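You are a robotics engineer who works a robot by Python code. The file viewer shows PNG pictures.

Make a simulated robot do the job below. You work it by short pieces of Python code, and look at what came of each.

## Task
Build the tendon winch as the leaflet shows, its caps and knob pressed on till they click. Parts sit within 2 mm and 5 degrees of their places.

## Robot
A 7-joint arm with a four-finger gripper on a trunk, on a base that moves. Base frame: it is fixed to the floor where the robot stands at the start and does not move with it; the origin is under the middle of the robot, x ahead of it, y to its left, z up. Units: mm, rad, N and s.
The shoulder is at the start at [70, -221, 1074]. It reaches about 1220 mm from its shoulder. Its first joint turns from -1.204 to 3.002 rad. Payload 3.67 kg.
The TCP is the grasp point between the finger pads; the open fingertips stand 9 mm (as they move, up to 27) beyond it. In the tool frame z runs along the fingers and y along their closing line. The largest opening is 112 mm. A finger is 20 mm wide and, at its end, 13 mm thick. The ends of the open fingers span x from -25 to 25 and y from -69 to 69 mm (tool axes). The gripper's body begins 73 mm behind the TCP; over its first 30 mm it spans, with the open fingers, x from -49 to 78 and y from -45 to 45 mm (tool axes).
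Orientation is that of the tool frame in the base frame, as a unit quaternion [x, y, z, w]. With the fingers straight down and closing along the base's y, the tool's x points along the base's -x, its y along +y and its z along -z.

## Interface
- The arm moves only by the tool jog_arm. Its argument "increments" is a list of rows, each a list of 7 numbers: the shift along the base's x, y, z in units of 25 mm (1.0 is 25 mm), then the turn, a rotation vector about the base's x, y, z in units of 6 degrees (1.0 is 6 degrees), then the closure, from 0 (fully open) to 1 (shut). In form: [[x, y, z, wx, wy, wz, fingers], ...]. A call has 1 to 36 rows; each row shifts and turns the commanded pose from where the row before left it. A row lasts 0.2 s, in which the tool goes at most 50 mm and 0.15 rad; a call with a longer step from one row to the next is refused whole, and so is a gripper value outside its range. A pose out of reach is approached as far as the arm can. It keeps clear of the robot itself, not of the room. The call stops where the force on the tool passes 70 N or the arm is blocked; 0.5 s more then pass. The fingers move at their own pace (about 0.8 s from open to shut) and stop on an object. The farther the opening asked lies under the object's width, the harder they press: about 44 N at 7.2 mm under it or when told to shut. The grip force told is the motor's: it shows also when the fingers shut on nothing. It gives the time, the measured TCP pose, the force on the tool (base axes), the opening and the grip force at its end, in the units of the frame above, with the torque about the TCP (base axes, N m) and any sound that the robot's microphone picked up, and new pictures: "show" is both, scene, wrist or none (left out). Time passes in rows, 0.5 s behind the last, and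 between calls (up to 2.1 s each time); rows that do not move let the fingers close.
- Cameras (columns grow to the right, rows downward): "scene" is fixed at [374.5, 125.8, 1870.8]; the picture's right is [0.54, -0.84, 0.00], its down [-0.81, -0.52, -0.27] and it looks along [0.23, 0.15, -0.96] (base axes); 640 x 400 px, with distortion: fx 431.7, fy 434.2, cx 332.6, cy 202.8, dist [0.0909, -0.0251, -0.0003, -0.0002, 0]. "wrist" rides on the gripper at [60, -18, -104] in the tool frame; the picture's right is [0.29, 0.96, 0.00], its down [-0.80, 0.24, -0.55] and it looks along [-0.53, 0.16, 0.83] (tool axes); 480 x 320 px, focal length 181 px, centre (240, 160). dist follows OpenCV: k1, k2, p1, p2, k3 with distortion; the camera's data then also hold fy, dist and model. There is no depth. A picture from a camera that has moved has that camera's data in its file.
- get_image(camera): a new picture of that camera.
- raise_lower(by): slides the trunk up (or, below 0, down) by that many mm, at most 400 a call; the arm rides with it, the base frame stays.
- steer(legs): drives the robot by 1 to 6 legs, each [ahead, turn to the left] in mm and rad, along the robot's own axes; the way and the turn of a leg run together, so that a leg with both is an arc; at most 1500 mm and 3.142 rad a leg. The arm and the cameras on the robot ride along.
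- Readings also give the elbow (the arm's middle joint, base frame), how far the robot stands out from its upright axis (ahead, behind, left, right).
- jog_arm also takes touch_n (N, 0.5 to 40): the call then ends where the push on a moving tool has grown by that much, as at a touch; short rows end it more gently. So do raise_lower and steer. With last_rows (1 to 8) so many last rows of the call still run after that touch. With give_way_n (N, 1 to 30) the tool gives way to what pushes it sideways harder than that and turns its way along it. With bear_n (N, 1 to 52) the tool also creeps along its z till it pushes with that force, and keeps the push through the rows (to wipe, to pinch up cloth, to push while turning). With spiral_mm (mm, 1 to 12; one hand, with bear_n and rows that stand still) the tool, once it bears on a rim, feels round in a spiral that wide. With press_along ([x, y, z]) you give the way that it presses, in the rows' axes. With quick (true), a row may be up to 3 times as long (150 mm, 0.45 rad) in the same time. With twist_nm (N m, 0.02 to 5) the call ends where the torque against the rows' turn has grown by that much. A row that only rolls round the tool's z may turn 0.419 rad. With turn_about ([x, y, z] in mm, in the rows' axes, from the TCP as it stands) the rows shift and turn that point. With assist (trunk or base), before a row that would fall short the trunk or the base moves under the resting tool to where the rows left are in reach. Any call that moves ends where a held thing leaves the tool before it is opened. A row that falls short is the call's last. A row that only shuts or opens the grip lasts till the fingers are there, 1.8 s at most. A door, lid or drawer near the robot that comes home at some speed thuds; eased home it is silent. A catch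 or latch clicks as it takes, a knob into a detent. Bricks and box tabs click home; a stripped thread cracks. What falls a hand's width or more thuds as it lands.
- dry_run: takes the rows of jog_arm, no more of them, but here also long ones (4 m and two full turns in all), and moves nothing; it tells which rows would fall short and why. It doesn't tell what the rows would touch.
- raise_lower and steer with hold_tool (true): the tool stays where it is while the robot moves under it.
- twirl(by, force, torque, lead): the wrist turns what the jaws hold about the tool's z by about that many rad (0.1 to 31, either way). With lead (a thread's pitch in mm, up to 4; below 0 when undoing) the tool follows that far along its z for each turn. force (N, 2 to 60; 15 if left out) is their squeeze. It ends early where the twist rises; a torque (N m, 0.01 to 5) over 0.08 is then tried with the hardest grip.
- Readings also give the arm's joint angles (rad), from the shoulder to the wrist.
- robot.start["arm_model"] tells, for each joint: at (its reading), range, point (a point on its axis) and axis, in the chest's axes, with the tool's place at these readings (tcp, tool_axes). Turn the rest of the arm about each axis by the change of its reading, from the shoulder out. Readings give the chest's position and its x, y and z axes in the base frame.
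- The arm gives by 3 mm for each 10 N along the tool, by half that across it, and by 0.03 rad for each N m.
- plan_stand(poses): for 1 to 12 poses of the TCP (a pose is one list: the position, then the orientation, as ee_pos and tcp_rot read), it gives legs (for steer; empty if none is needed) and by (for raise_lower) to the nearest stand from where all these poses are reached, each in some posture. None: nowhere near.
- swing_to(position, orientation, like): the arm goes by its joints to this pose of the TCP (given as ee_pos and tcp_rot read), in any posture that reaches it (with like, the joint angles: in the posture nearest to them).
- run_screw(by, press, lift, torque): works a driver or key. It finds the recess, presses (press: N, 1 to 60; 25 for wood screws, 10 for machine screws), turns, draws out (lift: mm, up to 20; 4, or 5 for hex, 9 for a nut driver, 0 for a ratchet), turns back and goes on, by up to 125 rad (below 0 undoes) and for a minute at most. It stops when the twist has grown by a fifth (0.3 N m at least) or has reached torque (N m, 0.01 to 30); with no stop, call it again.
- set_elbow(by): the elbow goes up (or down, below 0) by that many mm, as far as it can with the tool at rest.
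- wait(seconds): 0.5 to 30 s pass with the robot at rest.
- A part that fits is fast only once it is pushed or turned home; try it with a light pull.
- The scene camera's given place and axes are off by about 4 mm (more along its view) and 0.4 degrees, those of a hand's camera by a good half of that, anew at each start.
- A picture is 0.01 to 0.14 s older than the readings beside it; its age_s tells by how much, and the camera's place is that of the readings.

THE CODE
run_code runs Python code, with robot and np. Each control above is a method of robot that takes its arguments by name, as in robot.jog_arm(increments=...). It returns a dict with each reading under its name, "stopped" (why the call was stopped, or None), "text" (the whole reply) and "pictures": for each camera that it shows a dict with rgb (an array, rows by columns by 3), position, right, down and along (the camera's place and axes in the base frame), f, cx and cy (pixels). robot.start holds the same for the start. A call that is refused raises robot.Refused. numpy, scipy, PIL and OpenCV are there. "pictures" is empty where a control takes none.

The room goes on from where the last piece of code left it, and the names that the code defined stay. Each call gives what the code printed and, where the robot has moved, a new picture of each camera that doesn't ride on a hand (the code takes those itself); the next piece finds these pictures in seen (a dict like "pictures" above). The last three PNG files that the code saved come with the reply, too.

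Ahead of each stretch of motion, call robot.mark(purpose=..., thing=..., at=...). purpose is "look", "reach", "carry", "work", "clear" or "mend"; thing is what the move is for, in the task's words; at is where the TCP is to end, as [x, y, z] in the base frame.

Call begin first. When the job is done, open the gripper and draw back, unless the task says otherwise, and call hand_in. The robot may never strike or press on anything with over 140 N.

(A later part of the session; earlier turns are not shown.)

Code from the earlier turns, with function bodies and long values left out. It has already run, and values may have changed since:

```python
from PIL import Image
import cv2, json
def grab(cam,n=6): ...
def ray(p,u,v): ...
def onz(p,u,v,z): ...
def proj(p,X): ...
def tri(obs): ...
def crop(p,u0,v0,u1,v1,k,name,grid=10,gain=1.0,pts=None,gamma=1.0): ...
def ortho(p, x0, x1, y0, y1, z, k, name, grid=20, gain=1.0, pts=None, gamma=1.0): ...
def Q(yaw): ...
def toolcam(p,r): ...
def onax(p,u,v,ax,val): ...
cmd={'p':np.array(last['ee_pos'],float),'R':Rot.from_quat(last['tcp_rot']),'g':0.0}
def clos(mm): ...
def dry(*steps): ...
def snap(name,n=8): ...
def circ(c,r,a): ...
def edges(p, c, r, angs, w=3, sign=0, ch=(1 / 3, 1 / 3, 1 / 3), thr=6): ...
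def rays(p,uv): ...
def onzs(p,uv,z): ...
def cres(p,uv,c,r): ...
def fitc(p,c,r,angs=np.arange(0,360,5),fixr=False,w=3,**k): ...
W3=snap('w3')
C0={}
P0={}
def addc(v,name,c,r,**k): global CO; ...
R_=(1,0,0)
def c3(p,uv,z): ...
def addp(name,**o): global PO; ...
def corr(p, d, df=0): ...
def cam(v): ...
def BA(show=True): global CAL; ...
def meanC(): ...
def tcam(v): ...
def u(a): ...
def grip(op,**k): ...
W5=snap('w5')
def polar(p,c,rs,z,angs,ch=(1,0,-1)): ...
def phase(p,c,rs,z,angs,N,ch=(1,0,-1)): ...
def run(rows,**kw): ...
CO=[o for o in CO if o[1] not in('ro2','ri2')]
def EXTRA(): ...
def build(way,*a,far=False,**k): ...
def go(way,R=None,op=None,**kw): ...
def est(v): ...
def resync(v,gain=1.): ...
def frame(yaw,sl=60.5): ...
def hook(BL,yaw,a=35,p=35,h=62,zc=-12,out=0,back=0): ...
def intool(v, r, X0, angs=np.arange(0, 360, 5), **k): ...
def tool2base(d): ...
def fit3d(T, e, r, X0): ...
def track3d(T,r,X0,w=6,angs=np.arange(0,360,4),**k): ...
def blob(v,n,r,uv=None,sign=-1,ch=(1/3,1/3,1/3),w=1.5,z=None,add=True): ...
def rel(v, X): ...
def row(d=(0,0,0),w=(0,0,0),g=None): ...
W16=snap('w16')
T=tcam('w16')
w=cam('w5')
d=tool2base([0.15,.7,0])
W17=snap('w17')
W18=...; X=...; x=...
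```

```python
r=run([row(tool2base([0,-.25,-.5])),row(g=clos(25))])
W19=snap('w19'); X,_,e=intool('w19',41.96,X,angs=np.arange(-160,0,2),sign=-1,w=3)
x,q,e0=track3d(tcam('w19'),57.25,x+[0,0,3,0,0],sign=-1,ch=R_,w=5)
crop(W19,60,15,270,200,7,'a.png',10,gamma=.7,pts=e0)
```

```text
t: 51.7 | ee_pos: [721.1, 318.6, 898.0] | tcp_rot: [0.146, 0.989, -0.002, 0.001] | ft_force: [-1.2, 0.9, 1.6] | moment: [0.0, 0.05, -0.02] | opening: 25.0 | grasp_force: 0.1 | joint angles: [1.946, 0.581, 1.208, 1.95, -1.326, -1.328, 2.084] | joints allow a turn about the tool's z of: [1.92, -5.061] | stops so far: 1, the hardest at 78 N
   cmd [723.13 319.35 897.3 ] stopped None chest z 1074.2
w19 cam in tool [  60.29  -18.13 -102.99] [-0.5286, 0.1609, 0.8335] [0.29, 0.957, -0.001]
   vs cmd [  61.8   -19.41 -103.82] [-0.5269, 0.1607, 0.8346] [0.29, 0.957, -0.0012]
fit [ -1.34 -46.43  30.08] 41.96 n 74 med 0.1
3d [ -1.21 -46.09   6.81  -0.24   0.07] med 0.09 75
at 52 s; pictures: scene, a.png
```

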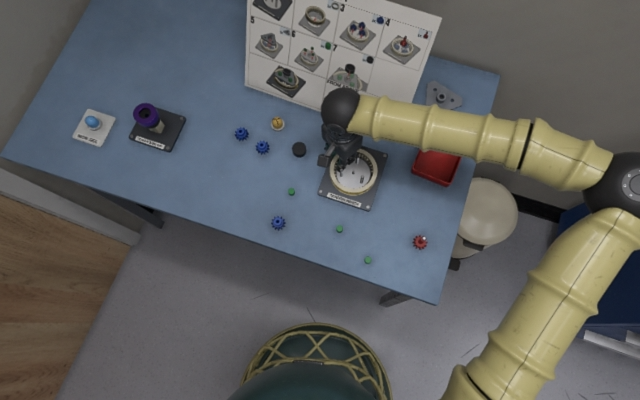

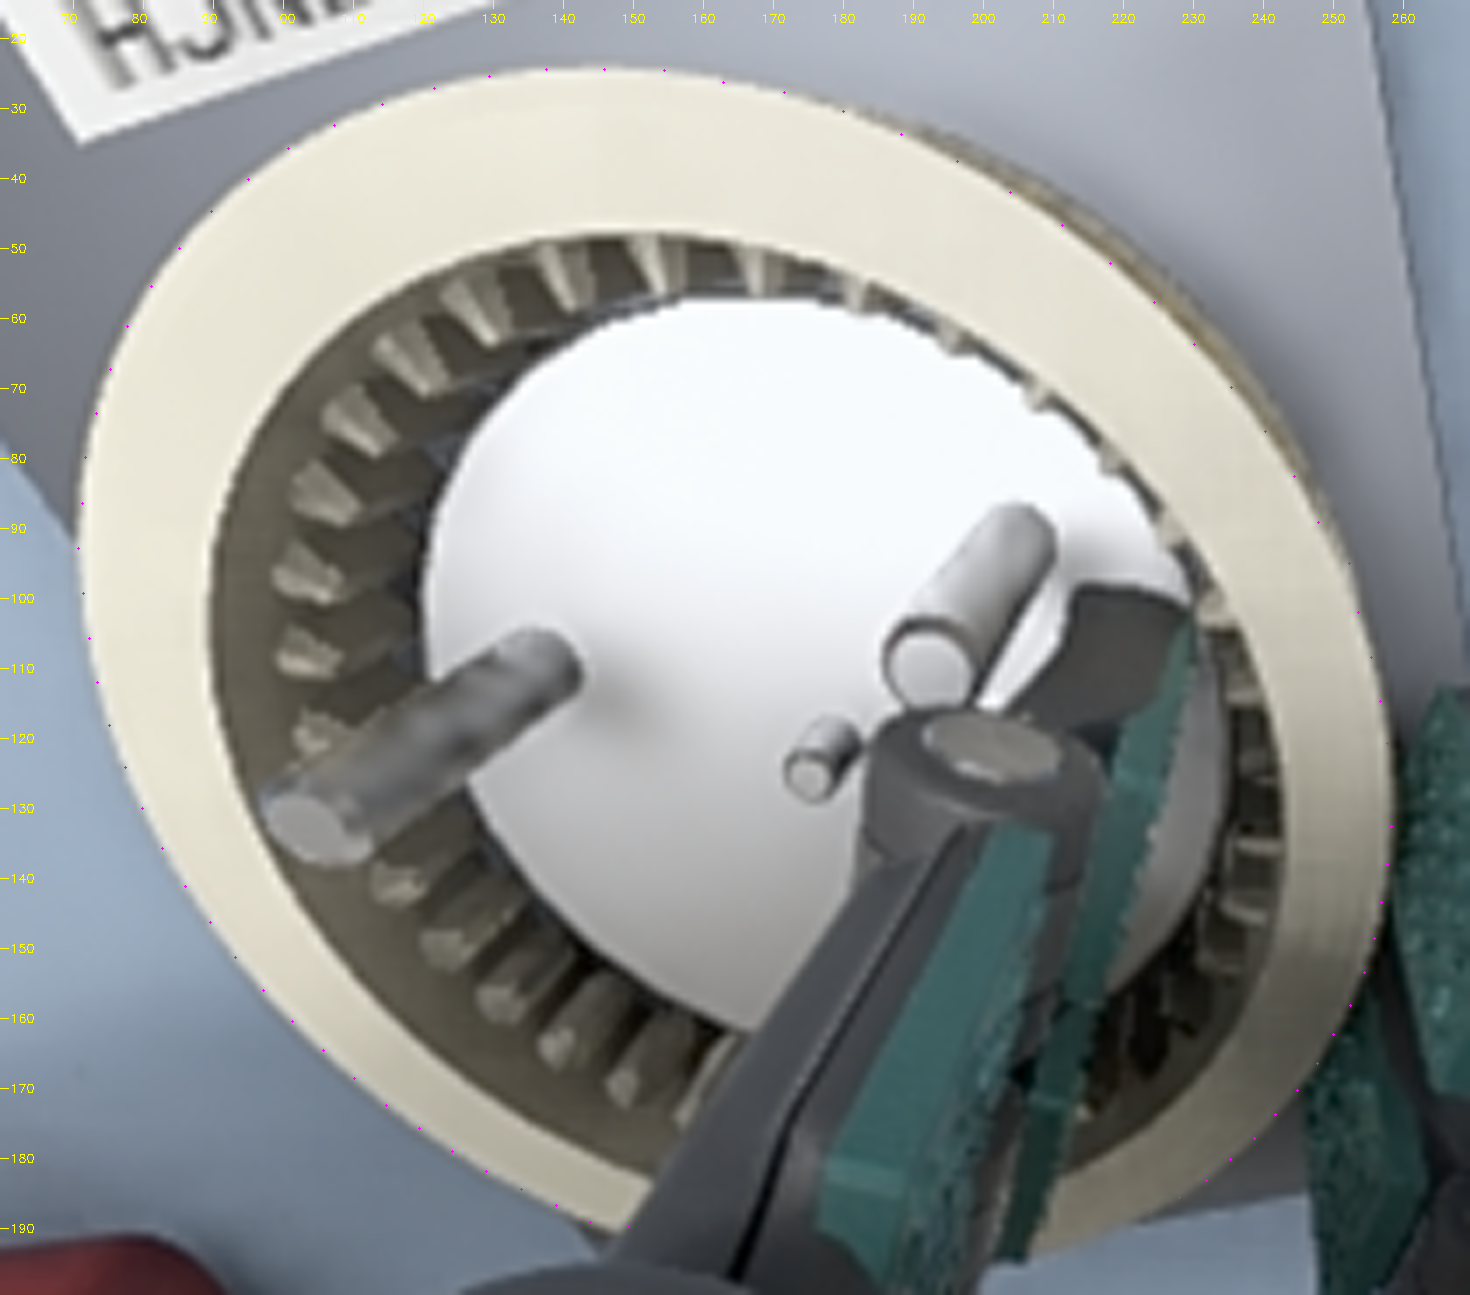

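```python
w=cam('w19')
c,r_,e=fitc(w,C0['disc'][:3],41.96,angs=np.r_[np.arange(160,335,2),np.arange(40,100,2)],fixr=True,sign=-1,w=3); CO.append(('w19','disc',e))
for n,uv,r in [('pinA',(104,132.3),2.9),('pinB',(192.3,109.8),2.9),('stub',(175.3,125.3),1.8)]: blob('w19',n,r,uv)
MC=meanC(); BA(False); w=cam('w19'); rc,_,_=fitc(w,[709.7,273.8,891.6],57.25,fixr=True,sign=-1,ch=R_)
ortho(w,650,770,214,334,879.5,9,'b.png',10,gamma=.6,pts=np.vstack([circ(rc,r,np.arange(3.5,360,10)) for r in (43,45,47)]))
t=np.r_[P0['pl1'][:2],920.]; assert np.linalg.norm(t-[508,358,920])<3
robot.mark(purpose='clear',thing='ring gear',at=list(cmd['p']+[0,0,48]))
go([cmd['p']+[0,0,48]],vmax=16)
W20=snap('w20'); resync('w20',.6)
robot.mark(purpose='reach',thing='first blue planet gear',at=list(t))
go([t+[30,-5,32],t],Q(10),32,blend=25)
W21=snap('w21'); crop(W21,150,50,330,210,7,'a.png',10,gamma=.7)
```

```text
fit [709.34 274.35 868.22] 41.96 n 111 med 0.1
fit [700.52 245.96 908.39] 2.98 n 22 med 0.13
fit [688.71 295.68 906.03] 2.84 n 24 med 0.1
fit [709.67 273.8  876.4 ] 1.78 n 24 med 0.1
fit [709.56 274.4  891.44] 57.25 n 60 med 0.09
t: 53.1 | ee_pos: [721.6, 317.5, 946.2] | tcp_rot: [0.147, 0.989, -0.002, 0.001] | ft_force: [-0.3, 0.3, -0.2] | moment: [0.0, 0.0, 0.01] | opening: 25.0 | grasp_force: 0.1 | joint angles: [2.002, 0.588, 1.237, 1.941, -1.264, -1.375, 2.063] | joints allow a turn about the tool's z of: [2.094, -5.061] | stops so far: 1, the hardest at 78 N
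   cmd [723.13 319.35 945.3 ] stopped None chest z 1073.8
w20 cam in tool [  60.96  -18.68 -103.59] [-0.5294, 0.1612, 0.8328] [0.2908, 0.9568, -0.0003]
   vs cmd [  61.71  -20.74 -104.61] [-0.5281, 0.1599, 0.8339] [0.289, 0.9573, -0.0005]
resync [-1.7  -1.7   1.21] [ 0.01  0.12 -0.05]
t: 55.5 | ee_pos: [507.8, 356.9, 919.2] | tcp_rot: [-0.09, 0.996, 0.001, 0.001] | ft_force: [-0.4, 0.0, 0.3] | moment: [0.0, 0.01, 0.02] | opening: 31.2 | grasp_force: 0.1 | joint angles: [1.974, 0.353, 1.339, 2.166, -1.3, -1.295, 2.063] | joints allow a turn about the tool's z of: [1.92, -5.061] | stops so far: 1, the hardest at 78 N
   cmd [507.98 358.18 920.  ] stopped None chest z 1074.3
w21 cam in tool [  61.52  -18.45 -103.17] [-0.5307, 0.1607, 0.8321] [0.2882, 0.9575, -0.0011]
   vs cmd [  62.03  -20.22 -102.2 ] [-0.5316, 0.1652, 0.8307] [0.2937, 0.9558, -0.0022]
at 56 s; pictures: scene, b.png, a.png
```

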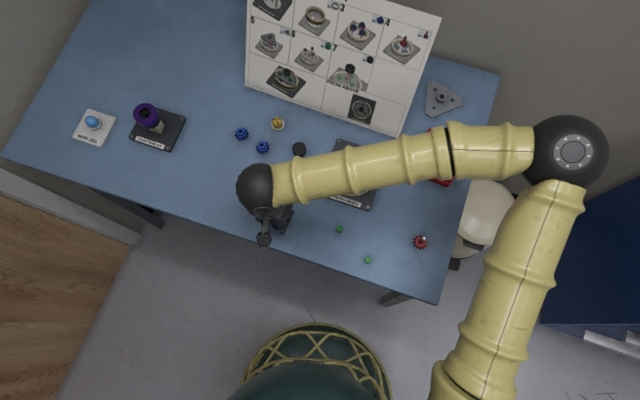

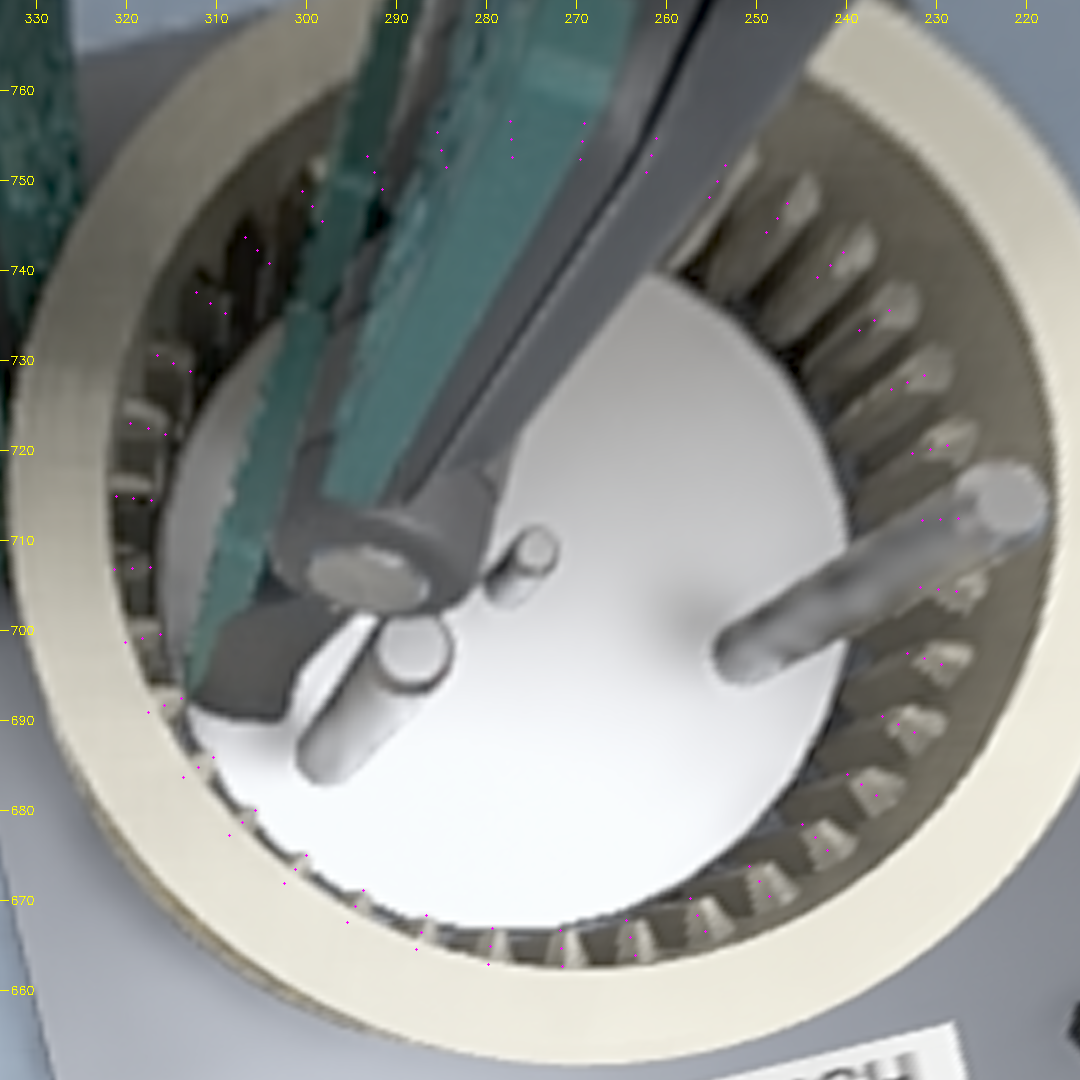

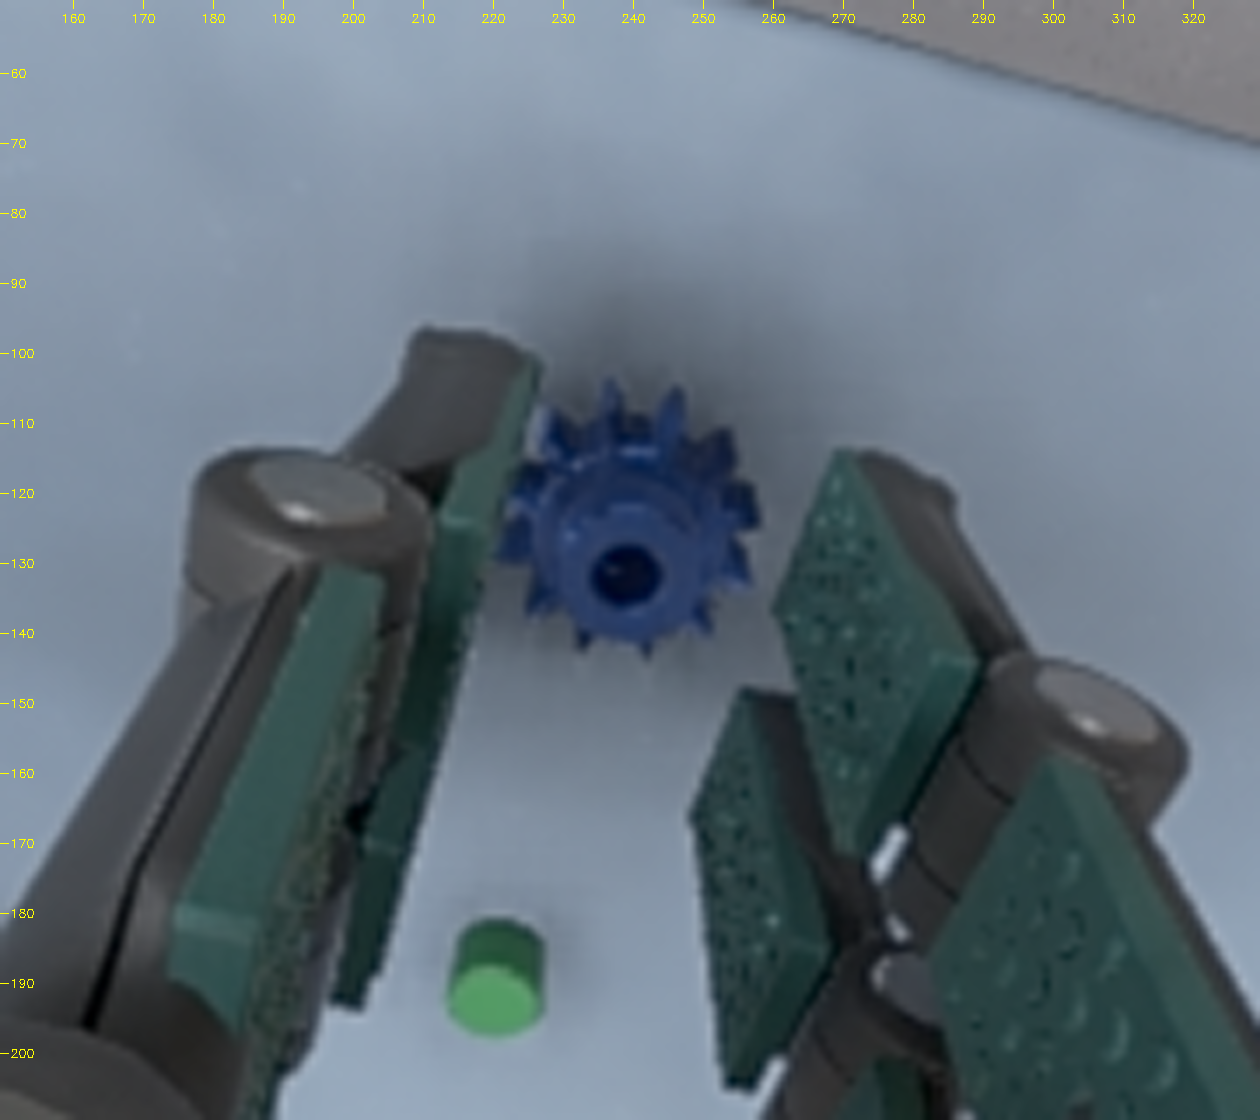

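```python
B_=(0,0,1)
q,e1=blob('w21','pl1',4.3,(239,131.6),sign=1,ch=B_)
q,e2=blob('w21','cap3',8,(220.3,192.4),sign=0,ch=(1,.5,0),add=False); addp('cap3',w21=(220.3,192.4))
w=cam('w20')
c,r_,e=fitc(w,[709.6,274.2,891.5],57.25,fixr=True,sign=-1,ch=R_); 
c,r_,e=fitc(w,C0['disc'][:3],41.96,angs=np.r_[np.arange(160,335,2),np.arange(40,100,2)],fixr=True,sign=-1,w=3); CO.append(('w20','disc',e))
for n,r in [('pinA',2.9),('pinB',2.9),('stub',1.8)]: blob('w20',n,r)
MC=meanC(); BA()
w=cam('w21'); pc=P0['pl1']
print(fitc(w,pc,4.3,sign=1,ch=B_,w=1.5)[:2], fitc(w,pc,9,sign=0,ch=B_,w=1.5,thr=2)[:2])
ims=[ortho(w,pc[0]-25,pc[0]+25,pc[1]-25,pc[1]+25,z,14,None,10,gamma=.55,pts=np.vstack([circ(pc,r,np.arange(0,360,10)) for r in (9,17.5)])) for z in (858.5,870)]
Image.fromarray(np.hstack(ims)).save('a.png')
w=cam('w3'); pc2=P0['pl2']
crop(W3,80,155,130,200,20,'b.png',10,gamma=.6,pts=proj(w,np.vstack([circ(np.r_[pc2[:2],z],r,np.arange(0,360,5)) for r,z in [(9,880.5),(9,870.5),(12,870.5),(17.5,858.5)]])))
```

```text
fit [507.41 357.83 881.78] 4.09 n 24 med 0.11
fit [588.93 375.66 870.24] 8.03 n 22 med 0.12
fit [709.29 274.4  892.19] 57.25 n 63 med 0.09
fit [709.24 273.8  869.14] 41.96 n 109 med 0.1
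fit [701.02 244.95 908.23] 3.13 n 23 med 0.11
fit [688.73 295.36 905.98] 2.79 n 24 med 0.1
fit [709.5  273.6  876.74] 1.57 n 24 med 0.1
w0 disc rms 0.32
s0 pinB [0.21 0.61]
w0 pinB [0.17 0.51]
w0 scr3 [0.32 0.54]
cost 74.34454916108126 CAL [ 1.01 -1.63  2.25 -0.08  0.1   0.07  0.16] sd [0.28 0.3  0.51 0.16 0.14 0.15 0.22]
s0 [ 2.85 -0.82  0.52 -0.11  0.32 -0.02]
w0 [-0.01  1.28 -1.5   0.08  0.27  0.04]
w1 [-0.04 -0.2   0.34  0.12  0.02 -0.11]
w13 [-0.41  0.33 -0.45  0.06 -0.23 -0.09]
w14 [ 0.23 -0.51 -0.08  0.03  0.01 -0.02]
w19 [-0.35  0.19 -0.04 -0.04 -0.07 -0.03]
w2 [ 0.4   0.49 -0.46 -0.13 -0.07  0.11]
w20 [-0.2  -0.12  0.6  -0.04  0.1   0.1 ]
w21 [-0.02  0.29 -0.01 -0.05 -0.02  0.02]
w3 [-0.21 -0.32  0.12  0.08  0.02  0.09]
w4 [ 0.26 -0.01  0.07 -0.04  0.07 -0.1 ]
w5 [ 0.25  0.16  0.16 -0.03  0.13 -0.02]
disc [709.62 273.82 868.29  41.98]
ri [505.42 527.46 883.19  47.55]
ro [505.53 527.52 883.    57.24]
cap3 [589.22 375.57 870.1 ]
knob [690.08 420.03 873.57]
pinA [700.89 245.16 908.23]
pinB [688.98 295.22 906.02]
pinC [738.71 280.97 906.44]
pl1 [507.92 358.02 881.65]
pl2 [646.11 500.54 880.37]
pl3 [646.83 565.98 879.35]
scr1 [656.18 199.14 867.89]
scr2 [627.43 315.49 867.88]
scr3 [763.75 348.12 868.13]
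scr4 [791.76 232.03 868.51]
stub [709.65 273.59 876.89]
fit [507.9  357.98 881.65] 4.1 n 72 med 0.1
fit [507.75 358.17 881.65] 8.99 n 62 med 0.49
(array([507.9 , 357.98, 881.65]), np.float64(4.0970578146754475)) (array([507.75, 358.17, 881.65]), np.float64(8.986821111383582))
at 56 s; pictures: a.png, b.png
```

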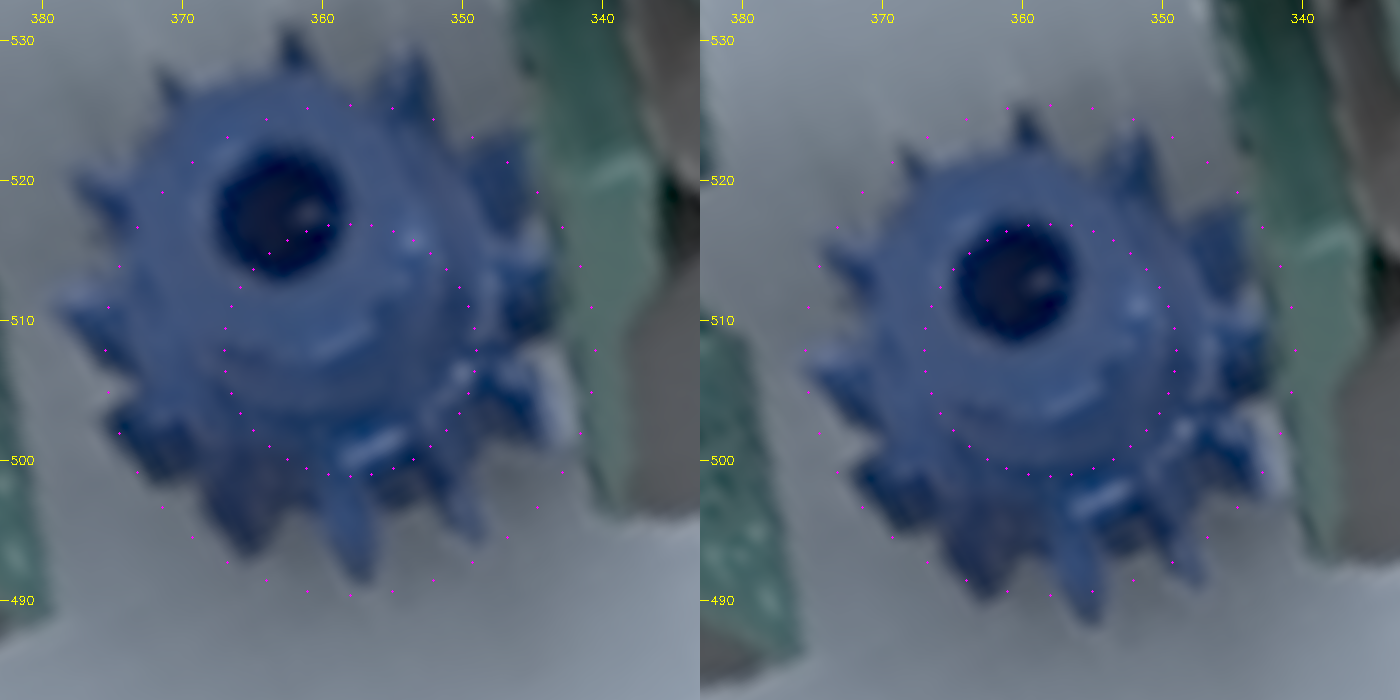

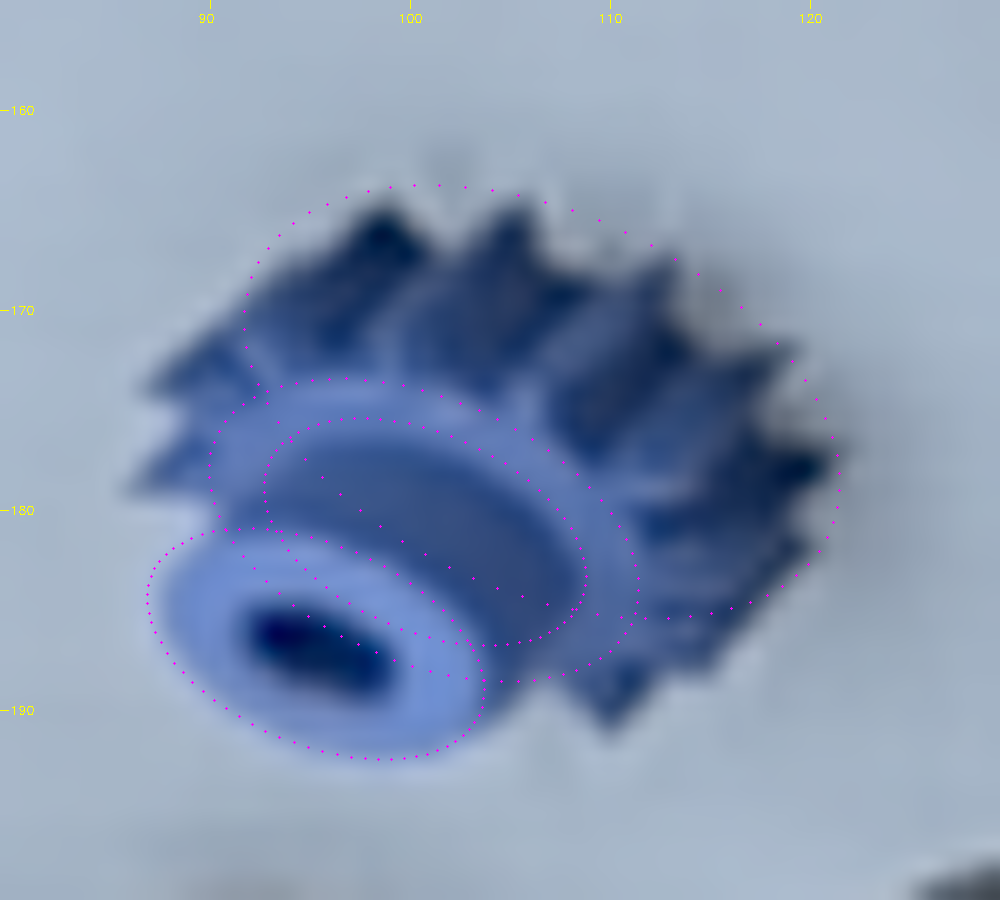

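```python
def gear_sil(p,c,ph,box,up=1.,H=23.3,hub=9.,k=6,hg=14.):
    # c: centre of the top face; up=+1 in the base frame, -1 in the tool frame
    u0,v0,u1,v1=box; im=np.zeros(((v1-v0)*k,(u1-u0)*k),np.uint8)
    def fill(P):
        P=np.array(P,float); P[:,2]=(P[:,2]-H)*up; uv=(proj(p,P+c)-[u0,v0]+.5)*k-.5
        cv2.fillConvexPoly(im,cv2.convexHull(np.round(uv*16).astype(np.int32)),255,cv2.LINE_8,4)
    A=np.arange(0,360,15)
    fill(np.vstack([circ([0,0,0],11.9,A),circ([0,0,hg],11.9,A)])); fill(np.vstack([circ([0,0,0],hub,A),circ([0,0,H],hub,A)]))
    for i in range(12):
        a,b=u(ph+30*i),u(ph+30*i+90)
        fill([a*r+b*s*w+[0,0,z] for r,w,zt in [(11.5,1.7,hg),(14.5,1.35,hg-1.5),(17.2,.3,hg-3)] for s in(-1,1) for z in (0,zt)])
    return cv2.GaussianBlur(cv2.resize(im,(u1-u0,v1-v0),interpolation=cv2.INTER_AREA)/255.,(0,0),.5)
def gear_phase(p,c,up=1.,col='b',name=None,**kw):
    H=kw.get('H',23.3); uv=proj(p,np.vstack([circ(np.array(c)-[0,0,H*up],20,np.arange(0,360,20)),circ(np.array(c)-[0,0,(H-14)*up],20,np.arange(0,360,20))]))
    box=[int(max(0,uv[:,0].min())),int(max(0,uv[:,1].min())),int(min(480,uv[:,0].max()+2)),int(min(320,uv[:,1].max()+2))]
    I=p['rgb'][box[1]:box[3],box[0]:box[2]]+3
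    m=np.clip((1-I[...,1]/I[...,2]-.17)/.22,0,1) if col=='b' else np.clip((1-I[...,1]/I[...,0]-.1)/.3,0,1)
    wgt=cv2.erode(1-((I[...,1]>1.35*I[...,0])&(I[...,1]>.88*I[...,2])).astype(np.uint8),np.ones((3,3)))
    phs=np.arange(0,30,1.); E=np.array([np.sum(wgt*(gear_sil(p,c,f,box,up,**kw)-m)**2) for f in phs])
    ph=np.degrees(np.angle(np.sum(-E*np.exp(12j*np.radians(phs)))))/12%30
    print('phase',round(ph,1),'argmin',phs[E.argmin()],E.min().round(1),E.max().round(1))
    if name:
        s=gear_sil(p,c,ph,box,up,**kw); Image.fromarray(cv2.resize(np.hstack([np.clip(I*1.5,0,255),np.dstack([m,s,1-wgt])*255]).astype(np.uint8),None,fx=12,fy=12,interpolation=cv2.INTER_CUBIC)).save(name)
    return ph
gear_phase(cam('w21'),P0['pl1'],name='b.png')
X=rel('w21',P0['pl1']); print(X); assert np.abs(X[:2]).max()<3
d=tool2base([X[0],X[1],0]); t=cmd['p']+[d[0],d[1],-(X[2]-19.7)]
robot.mark(purpose='reach',thing='first blue planet gear',at=list(t))
r=go([t],vmax=7,touch_n=4)
if not r['stopped']: grip(10)
W22=snap('w22'); X,_,e=intool('w22',4.1,[0,0,19.7],sign=1,ch=B_,w=3); X,_,e=fitc(tcam('w22'),[0,0,19.7],4.1,sign=1,ch=B_,w=3)
print(onax(tcam('w22'),*proj(tcam('w22'),X)[0],0,0), rel('w22',P0['pl1']))
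gear_phase(tcam('w22'),X,up=-1,name='c.png')
crop(W22,180,80,310,200,9,'a.png',10,gamma=.7,pts=e)
```

```text
phase 5.0 argmin 5.0 19.9 153.1
[-0.71  0.56 38.  ]
t: 56.7 | ee_pos: [508.6, 359.2, 901.6] | tcp_rot: [-0.09, 0.996, 0.001, 0.001] | ft_force: [0.2, -0.1, -0.7] | moment: [-0.01, 0.0, -0.01] | opening: 31.2 | grasp_force: 0.0 | joint angles: [1.96, 0.344, 1.311, 2.166, -1.328, -1.271, 2.068] | joints allow a turn about the tool's z of: [1.92, -5.061] | stops so far: 1, the hardest at 78 N
   cmd [508.58 358.86 901.7 ] stopped None chest z 1074.3
t: 57.6 | ee_pos: [508.5, 359.7, 901.8] | tcp_rot: [-0.09, 0.996, 0.001, 0.001] | ft_force: [-0.2, -0.1, 0.6] | mean force: [-0.05, -0.35, 0.7] | moment: [-0.01, -0.02, 0.01] | opening: 15.0 | grasp_force: 24.8 | joint angles: [1.962, 0.342, 1.311, 2.164, -1.328, -1.271, 2.068] | joints allow a turn about the tool's z of: [1.92, -5.061] | stops so far: 1, the hardest at 78 N
   cmd [508.58 358.86 901.7 ] stopped None chest z 1074.3
w22 cam in tool [  60.91  -18.46 -102.97] [-0.5307, 0.1594, 0.8324] [0.2885, 0.9575, 0.0005]
   vs cmd [  60.96  -18.15 -102.9 ] [-0.5316, 0.164, 0.831] [0.294, 0.9559, -0.0006]
fit [-1.85  0.22 21.68] 4.1 n 72 med 0.18
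fit [-0.83 -0.07 19.7 ] 4.03 n 72 med 0.18
[ 0.   -0.31 18.09] [ 0.73 -1.78 20.16]
phase 9.2 argmin 9.0 208.4 233.0
at 58 s; pictures: scene, b.png, c.png, a.png
```

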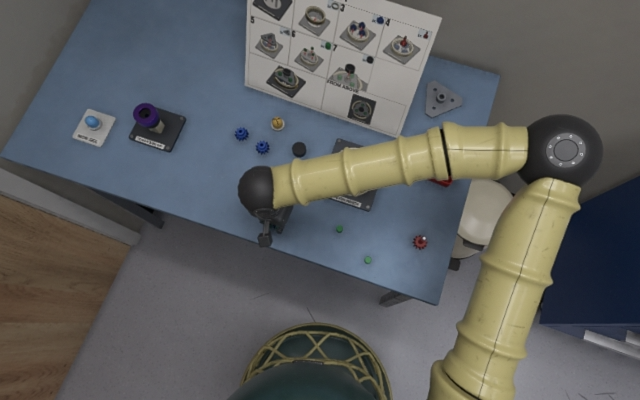

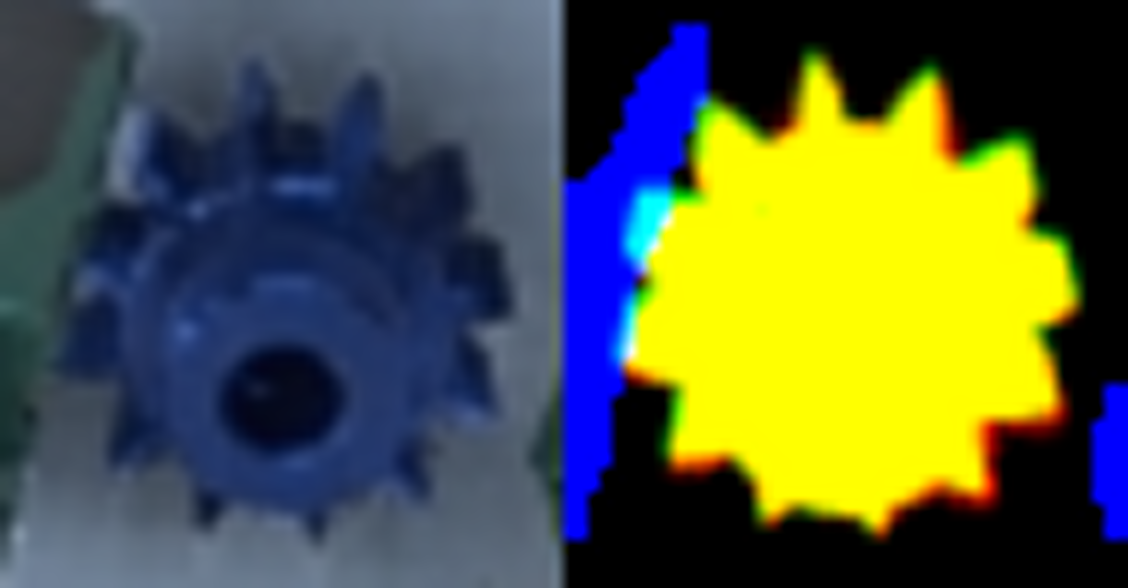

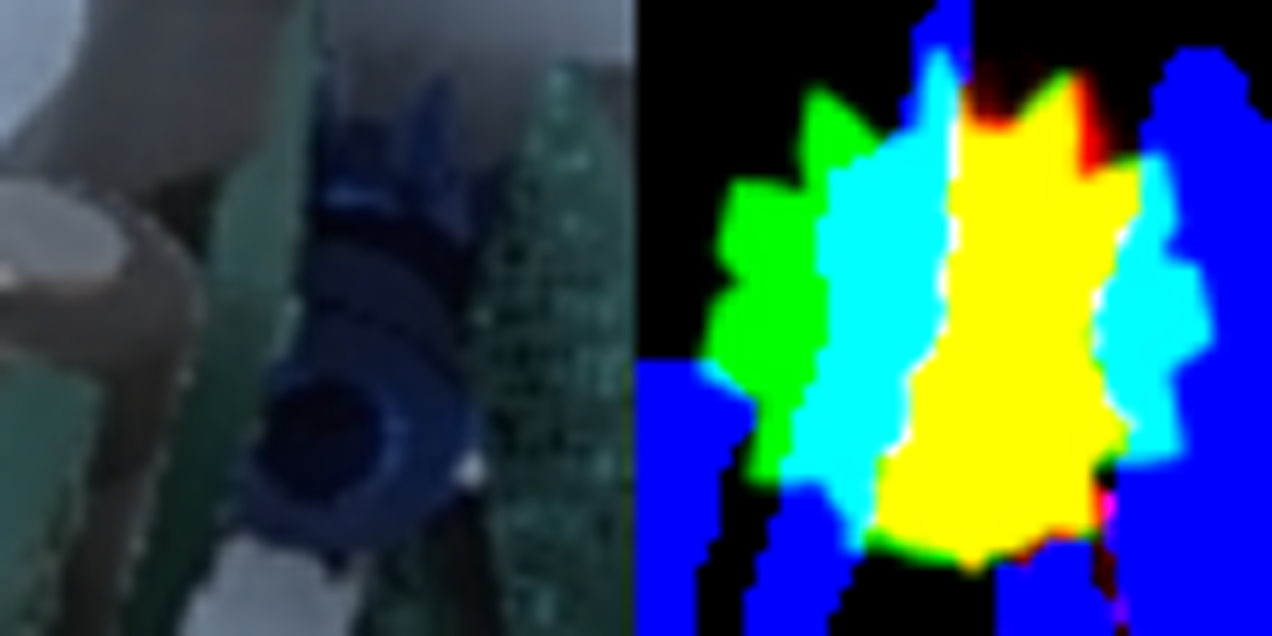

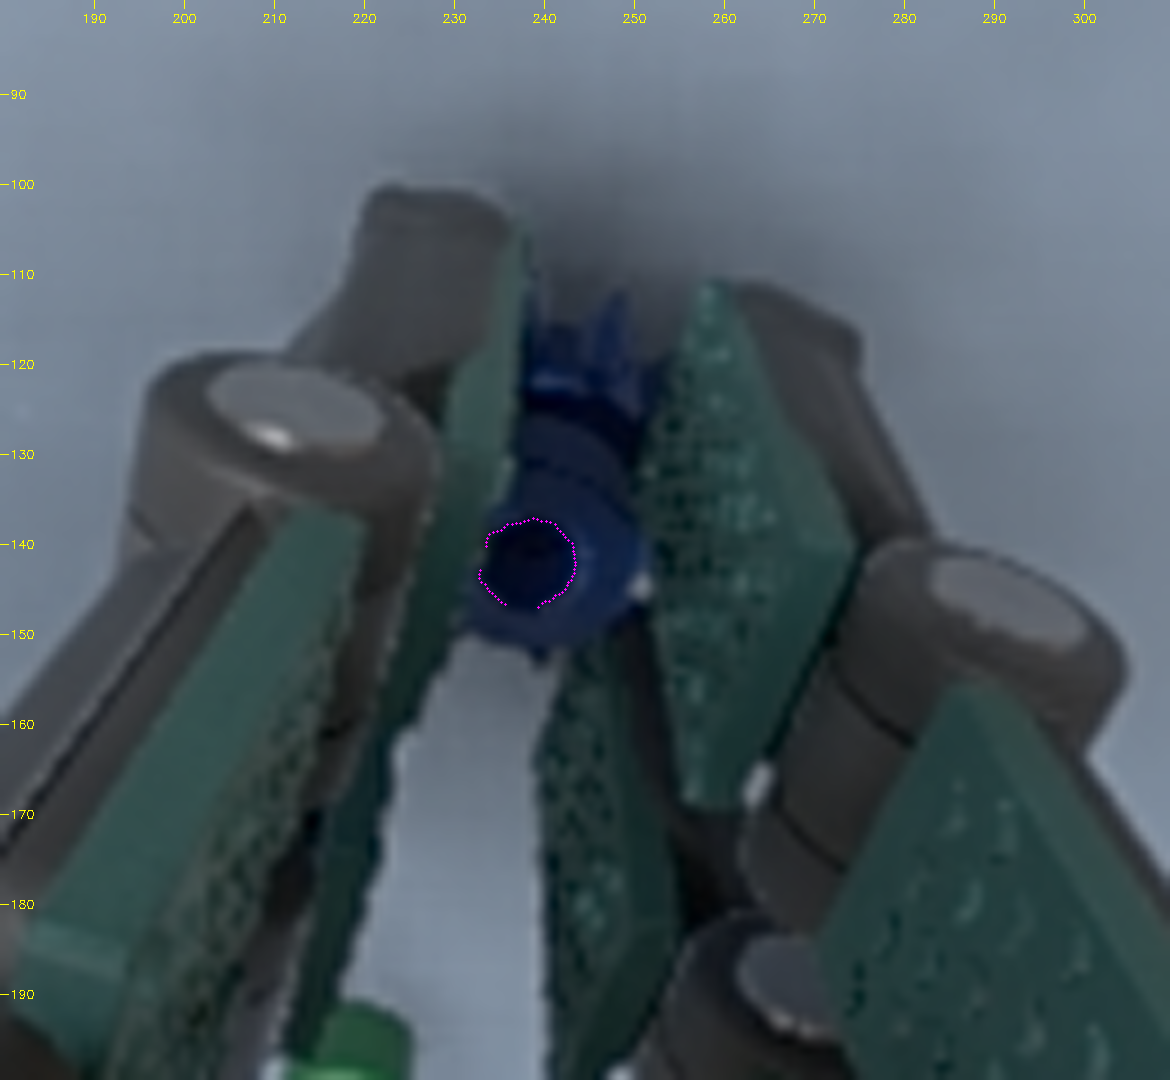

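```python
T=tcam('w22'); HX=np.array([-.6,-.1,19.7])
for uv,z in [((248,111.8),43),((239.4,153.3),30.7)]:
    P=onax(T,*uv,2,z)-HX; print(np.hypot(*P[:2]),np.degrees(np.arctan2(P[1],P[0])))
psi=8.
t=np.r_[P0['pinA'][:2],956.]-Q(psi).apply([HX[0],HX[1],0]); assert np.linalg.norm(t-[700.5,245,956])<2
robot.mark(purpose='carry',thing='first blue planet gear',at=list(t))
go([cmd['p']+[0,0,45],t+[-45,27,22],t+[0,0,14],t],Q(psi),blend=30,vmax=32)
W23=snap('w23')
w=cam('w23')
crop(W23,120,0,400,220,5,'a.png',10,gamma=.8,pts=proj(w,np.vstack([circ(C0['disc'],42,np.arange(0,360,10))]+[P0[n] for n in('pinA','pinB','pinC','stub','scr1','scr2')])))
```

```text
17.027450779089822 10.967521358187392
16.779950178834813 159.98333337968873
t: 60.7 | ee_pos: [701.2, 245.0, 953.5] | tcp_rot: [-0.073, 0.997, 0.002, -0.002] | ft_force: [0.2, -0.3, 0.0] | moment: [-0.02, 0.0, 0.03] | opening: 15.0 | grasp_force: 24.4 | joint angles: [1.995, 0.74, 1.292, 2.098, -1.29, -1.426, 1.66] | joints allow a turn about the tool's z of: [1.396, -4.712] | stops so far: 1, the hardest at 78 N
   cmd [700.28 245.18 956.  ] stopped None chest z 1074.2
w23 cam in tool [  60.4   -20.63 -104.97] [-0.5314, 0.1615, 0.8316] [0.2877, 0.9577, -0.0022]
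   vs cmd [  58.99  -21.78 -102.6 ] [-0.5272, 0.1686, 0.8329] [0.2939, 0.9558, -0.0074]
at 61 s; pictures: scene, a.png
```

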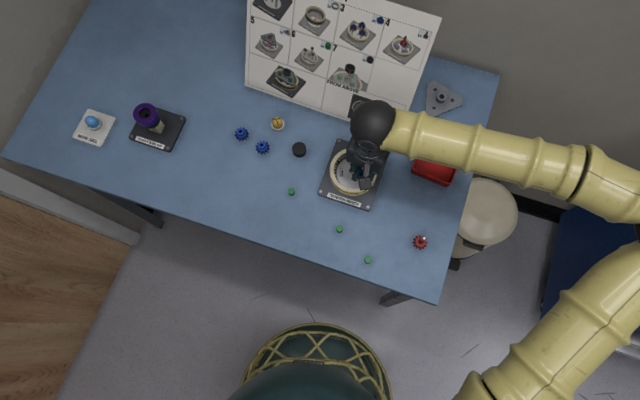

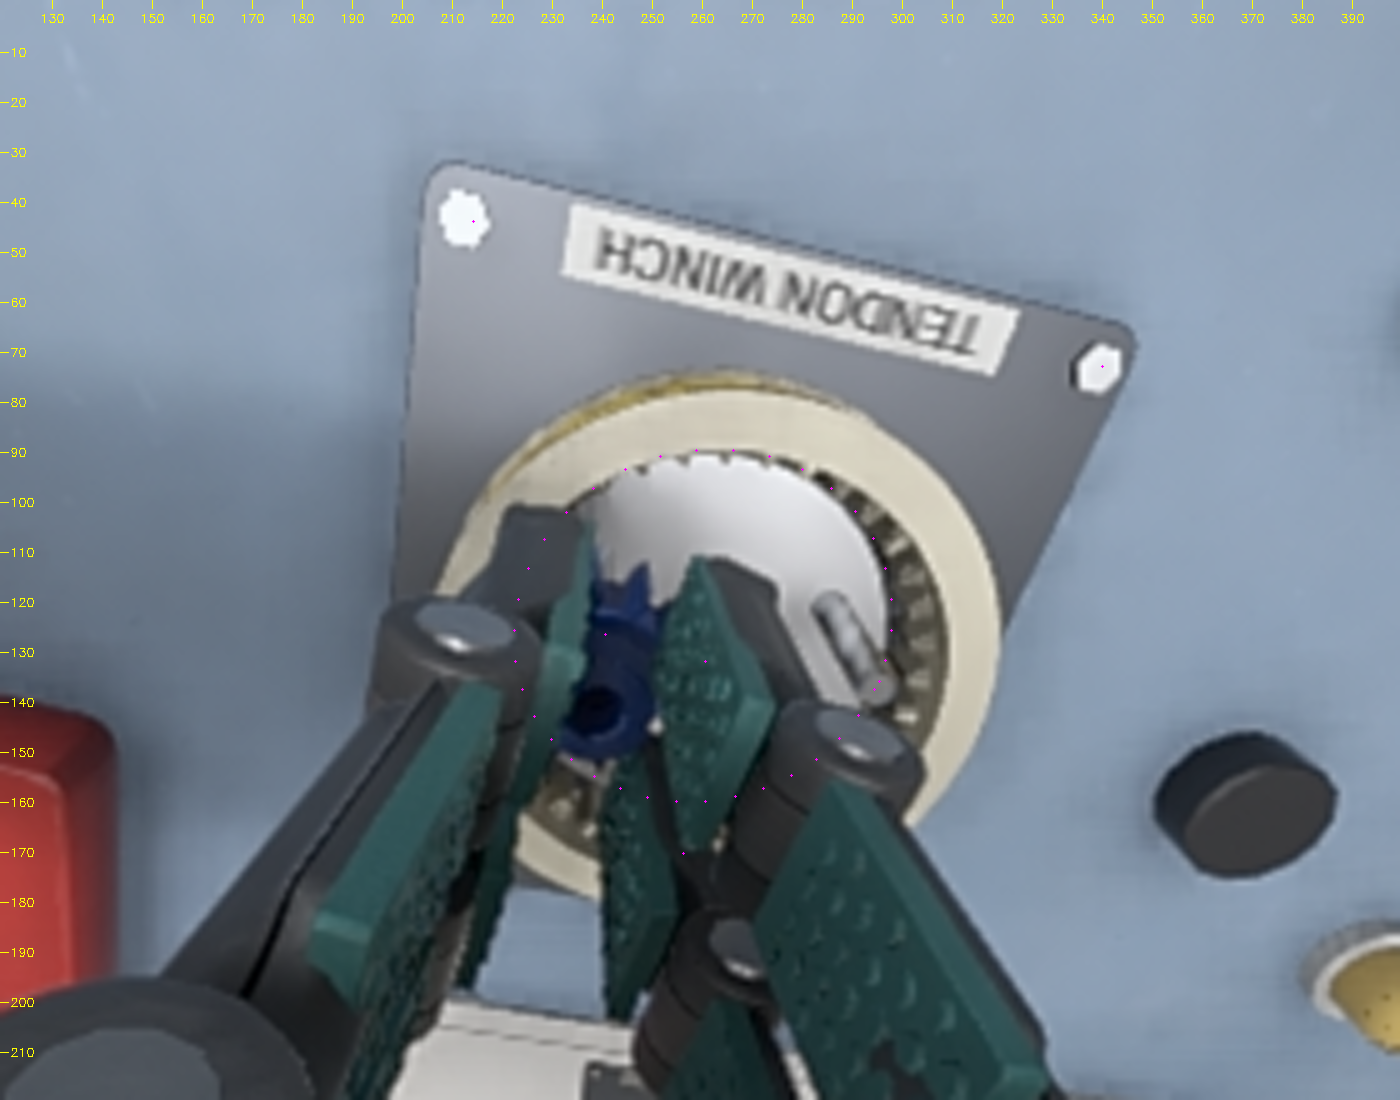

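```python
import time
def ringobs(v,tag,c=None,w=3):
    global CO
    wv=cam(v); c=np.array([709.6,274.2,891.5]) if c is None else c; es=[]
    for nm,r,sg in (('i',47.55,1),('o',57.24,-1)):
        c,_,e=fitc(wv,c,r,angs=np.arange(0,360,4),fixr=True,sign=sg,ch=(0,0,1) if nm=='i' else (.5,0,.5),w=w); 
        CO=[o for o in CO if o[:2]!=(v,tag+nm)]+[(v,tag+nm,e)]; C0.setdefault(tag+nm,np.r_[c,r]); es.append(e)
    return np.vstack(es)
for v in ('w19','w20','w23'): e=ringobs(v,'rw')
q1,e1=blob('w23','scr1',4.3,(212.2,43.2),w=2); q2,e2=blob('w23','scr2',4.3,(339.3,73.3),w=2); q3,e3=blob('w23','pinB',2.9,(294.8,137),add=False); print(q1,q2,q3)
addp('pinB',w23=(294.9,137.0))
t0=time.time(); MC=meanC(); BA(); print(time.time()-t0)
print('pinA in tool',rel('w23',P0['pinA']),rel('w23',P0['pinA']-[0,0,30]))
X,_,e4=fitc(tcam('w23'),[0,0,19.7],4.1,sign=1,ch=B_,w=3)
crop(W23,190,30,360,190,8,'a.png',10,gamma=.8,pts=np.vstack([e,e1,e2,e3,e4]))
```

```text
fit [709.34 274.36 891.64] 47.55 n 77 med 0.1
fit [709.52 274.34 891.53] 57.24 n 74 med 0.09
fit [709.52 274.35 891.57] 47.55 n 77 med 0.1
fit [709.66 274.37 891.55] 57.24 n 81 med 0.1
fit [710.49 272.95 892.58] 47.55 n 45 med 0.12
fit [710.61 273.14 892.43] 57.24 n 58 med 0.11
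fit [656.74 197.49 867.89] 4.03 n 24 med 0.2
fit [627.99 315.41 867.88] 3.99 n 24 med 0.2
fit [690.45 296.1  906.02] 3.06 n 22 med 0.12
[212.16  43.47] [339.45  73.36] [295.27 137.44]
w0 disc rms 0.32
w0 pinA [-0.54  0.14]
s0 pinB [0.11 0.51]
w0 pinB [0.45 0.6 ]
w0 scr3 [0.33 0.53]
cost 95.71235986751155 CAL [ 1.12 -1.64  2.48 -0.07  0.07  0.03  0.07] sd [0.26 0.28 0.49 0.14 0.13 0.14 0.2 ]
s0 [ 2.25 -1.   -0.14 -0.13  0.39 -0.03]
w0 [-0.14  1.66 -2.18  0.09  0.2   0.06]
w1 [-0.05 -0.02  0.18  0.11  0.   -0.1 ]
w13 [-0.45  0.43 -0.47  0.03 -0.25 -0.11]
w14 [ 0.1  -0.38 -0.05  0.02  0.   -0.03]
w19 [-0.51  0.37  0.09 -0.01 -0.08 -0.03]
w2 [ 0.31  0.62 -0.54 -0.14 -0.06  0.11]
w20 [-0.3  -0.03  0.57 -0.07  0.08  0.09]
w21 [-0.1   0.32 -0.03 -0.06 -0.04  0.02]
w23 [ 0.87 -0.72  0.44  0.02  0.13 -0.01]
w3 [-0.21 -0.34  0.1   0.08  0.02  0.1 ]
w4 [ 0.22 -0.02  0.   -0.04  0.08 -0.09]
w5 [ 0.25  0.18  0.09 -0.02  0.11 -0.03]
disc [709.8  273.71 868.26  41.98]
ri [505.41 527.5  883.12  47.56]
ro [505.53 527.55 882.93  57.25]
rwi [709.82 274.09 891.13  47.73]
rwo [709.87 274.16 891.25  57.35]
cap3 [589.25 375.51 870.15]
knob [690.17 419.98 873.56]
pinA [701.09 245.09 908.19]
pinB [688.92 295.34 906.78]
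pinC [738.85 280.92 906.49]
pl1 [507.92 357.98 881.73]
pl2 [646.17 500.56 880.33]
pl3 [646.9  566.01 879.33]
scr1 [655.96 198.63 868.42]
scr2 [627.31 315.55 868.21]
scr3 [763.86 348.01 868.24]
scr4 [791.97 231.91 868.52]
stub [709.79 273.54 876.95]
3.4423115253448486
pinA in tool [-0.31  0.52 46.57] [-0.4   0.3  76.57]
fit [-0.16  0.25 19.7 ] 3.99 n 64 med 0.21
at 61 s; pictures: a.png
```

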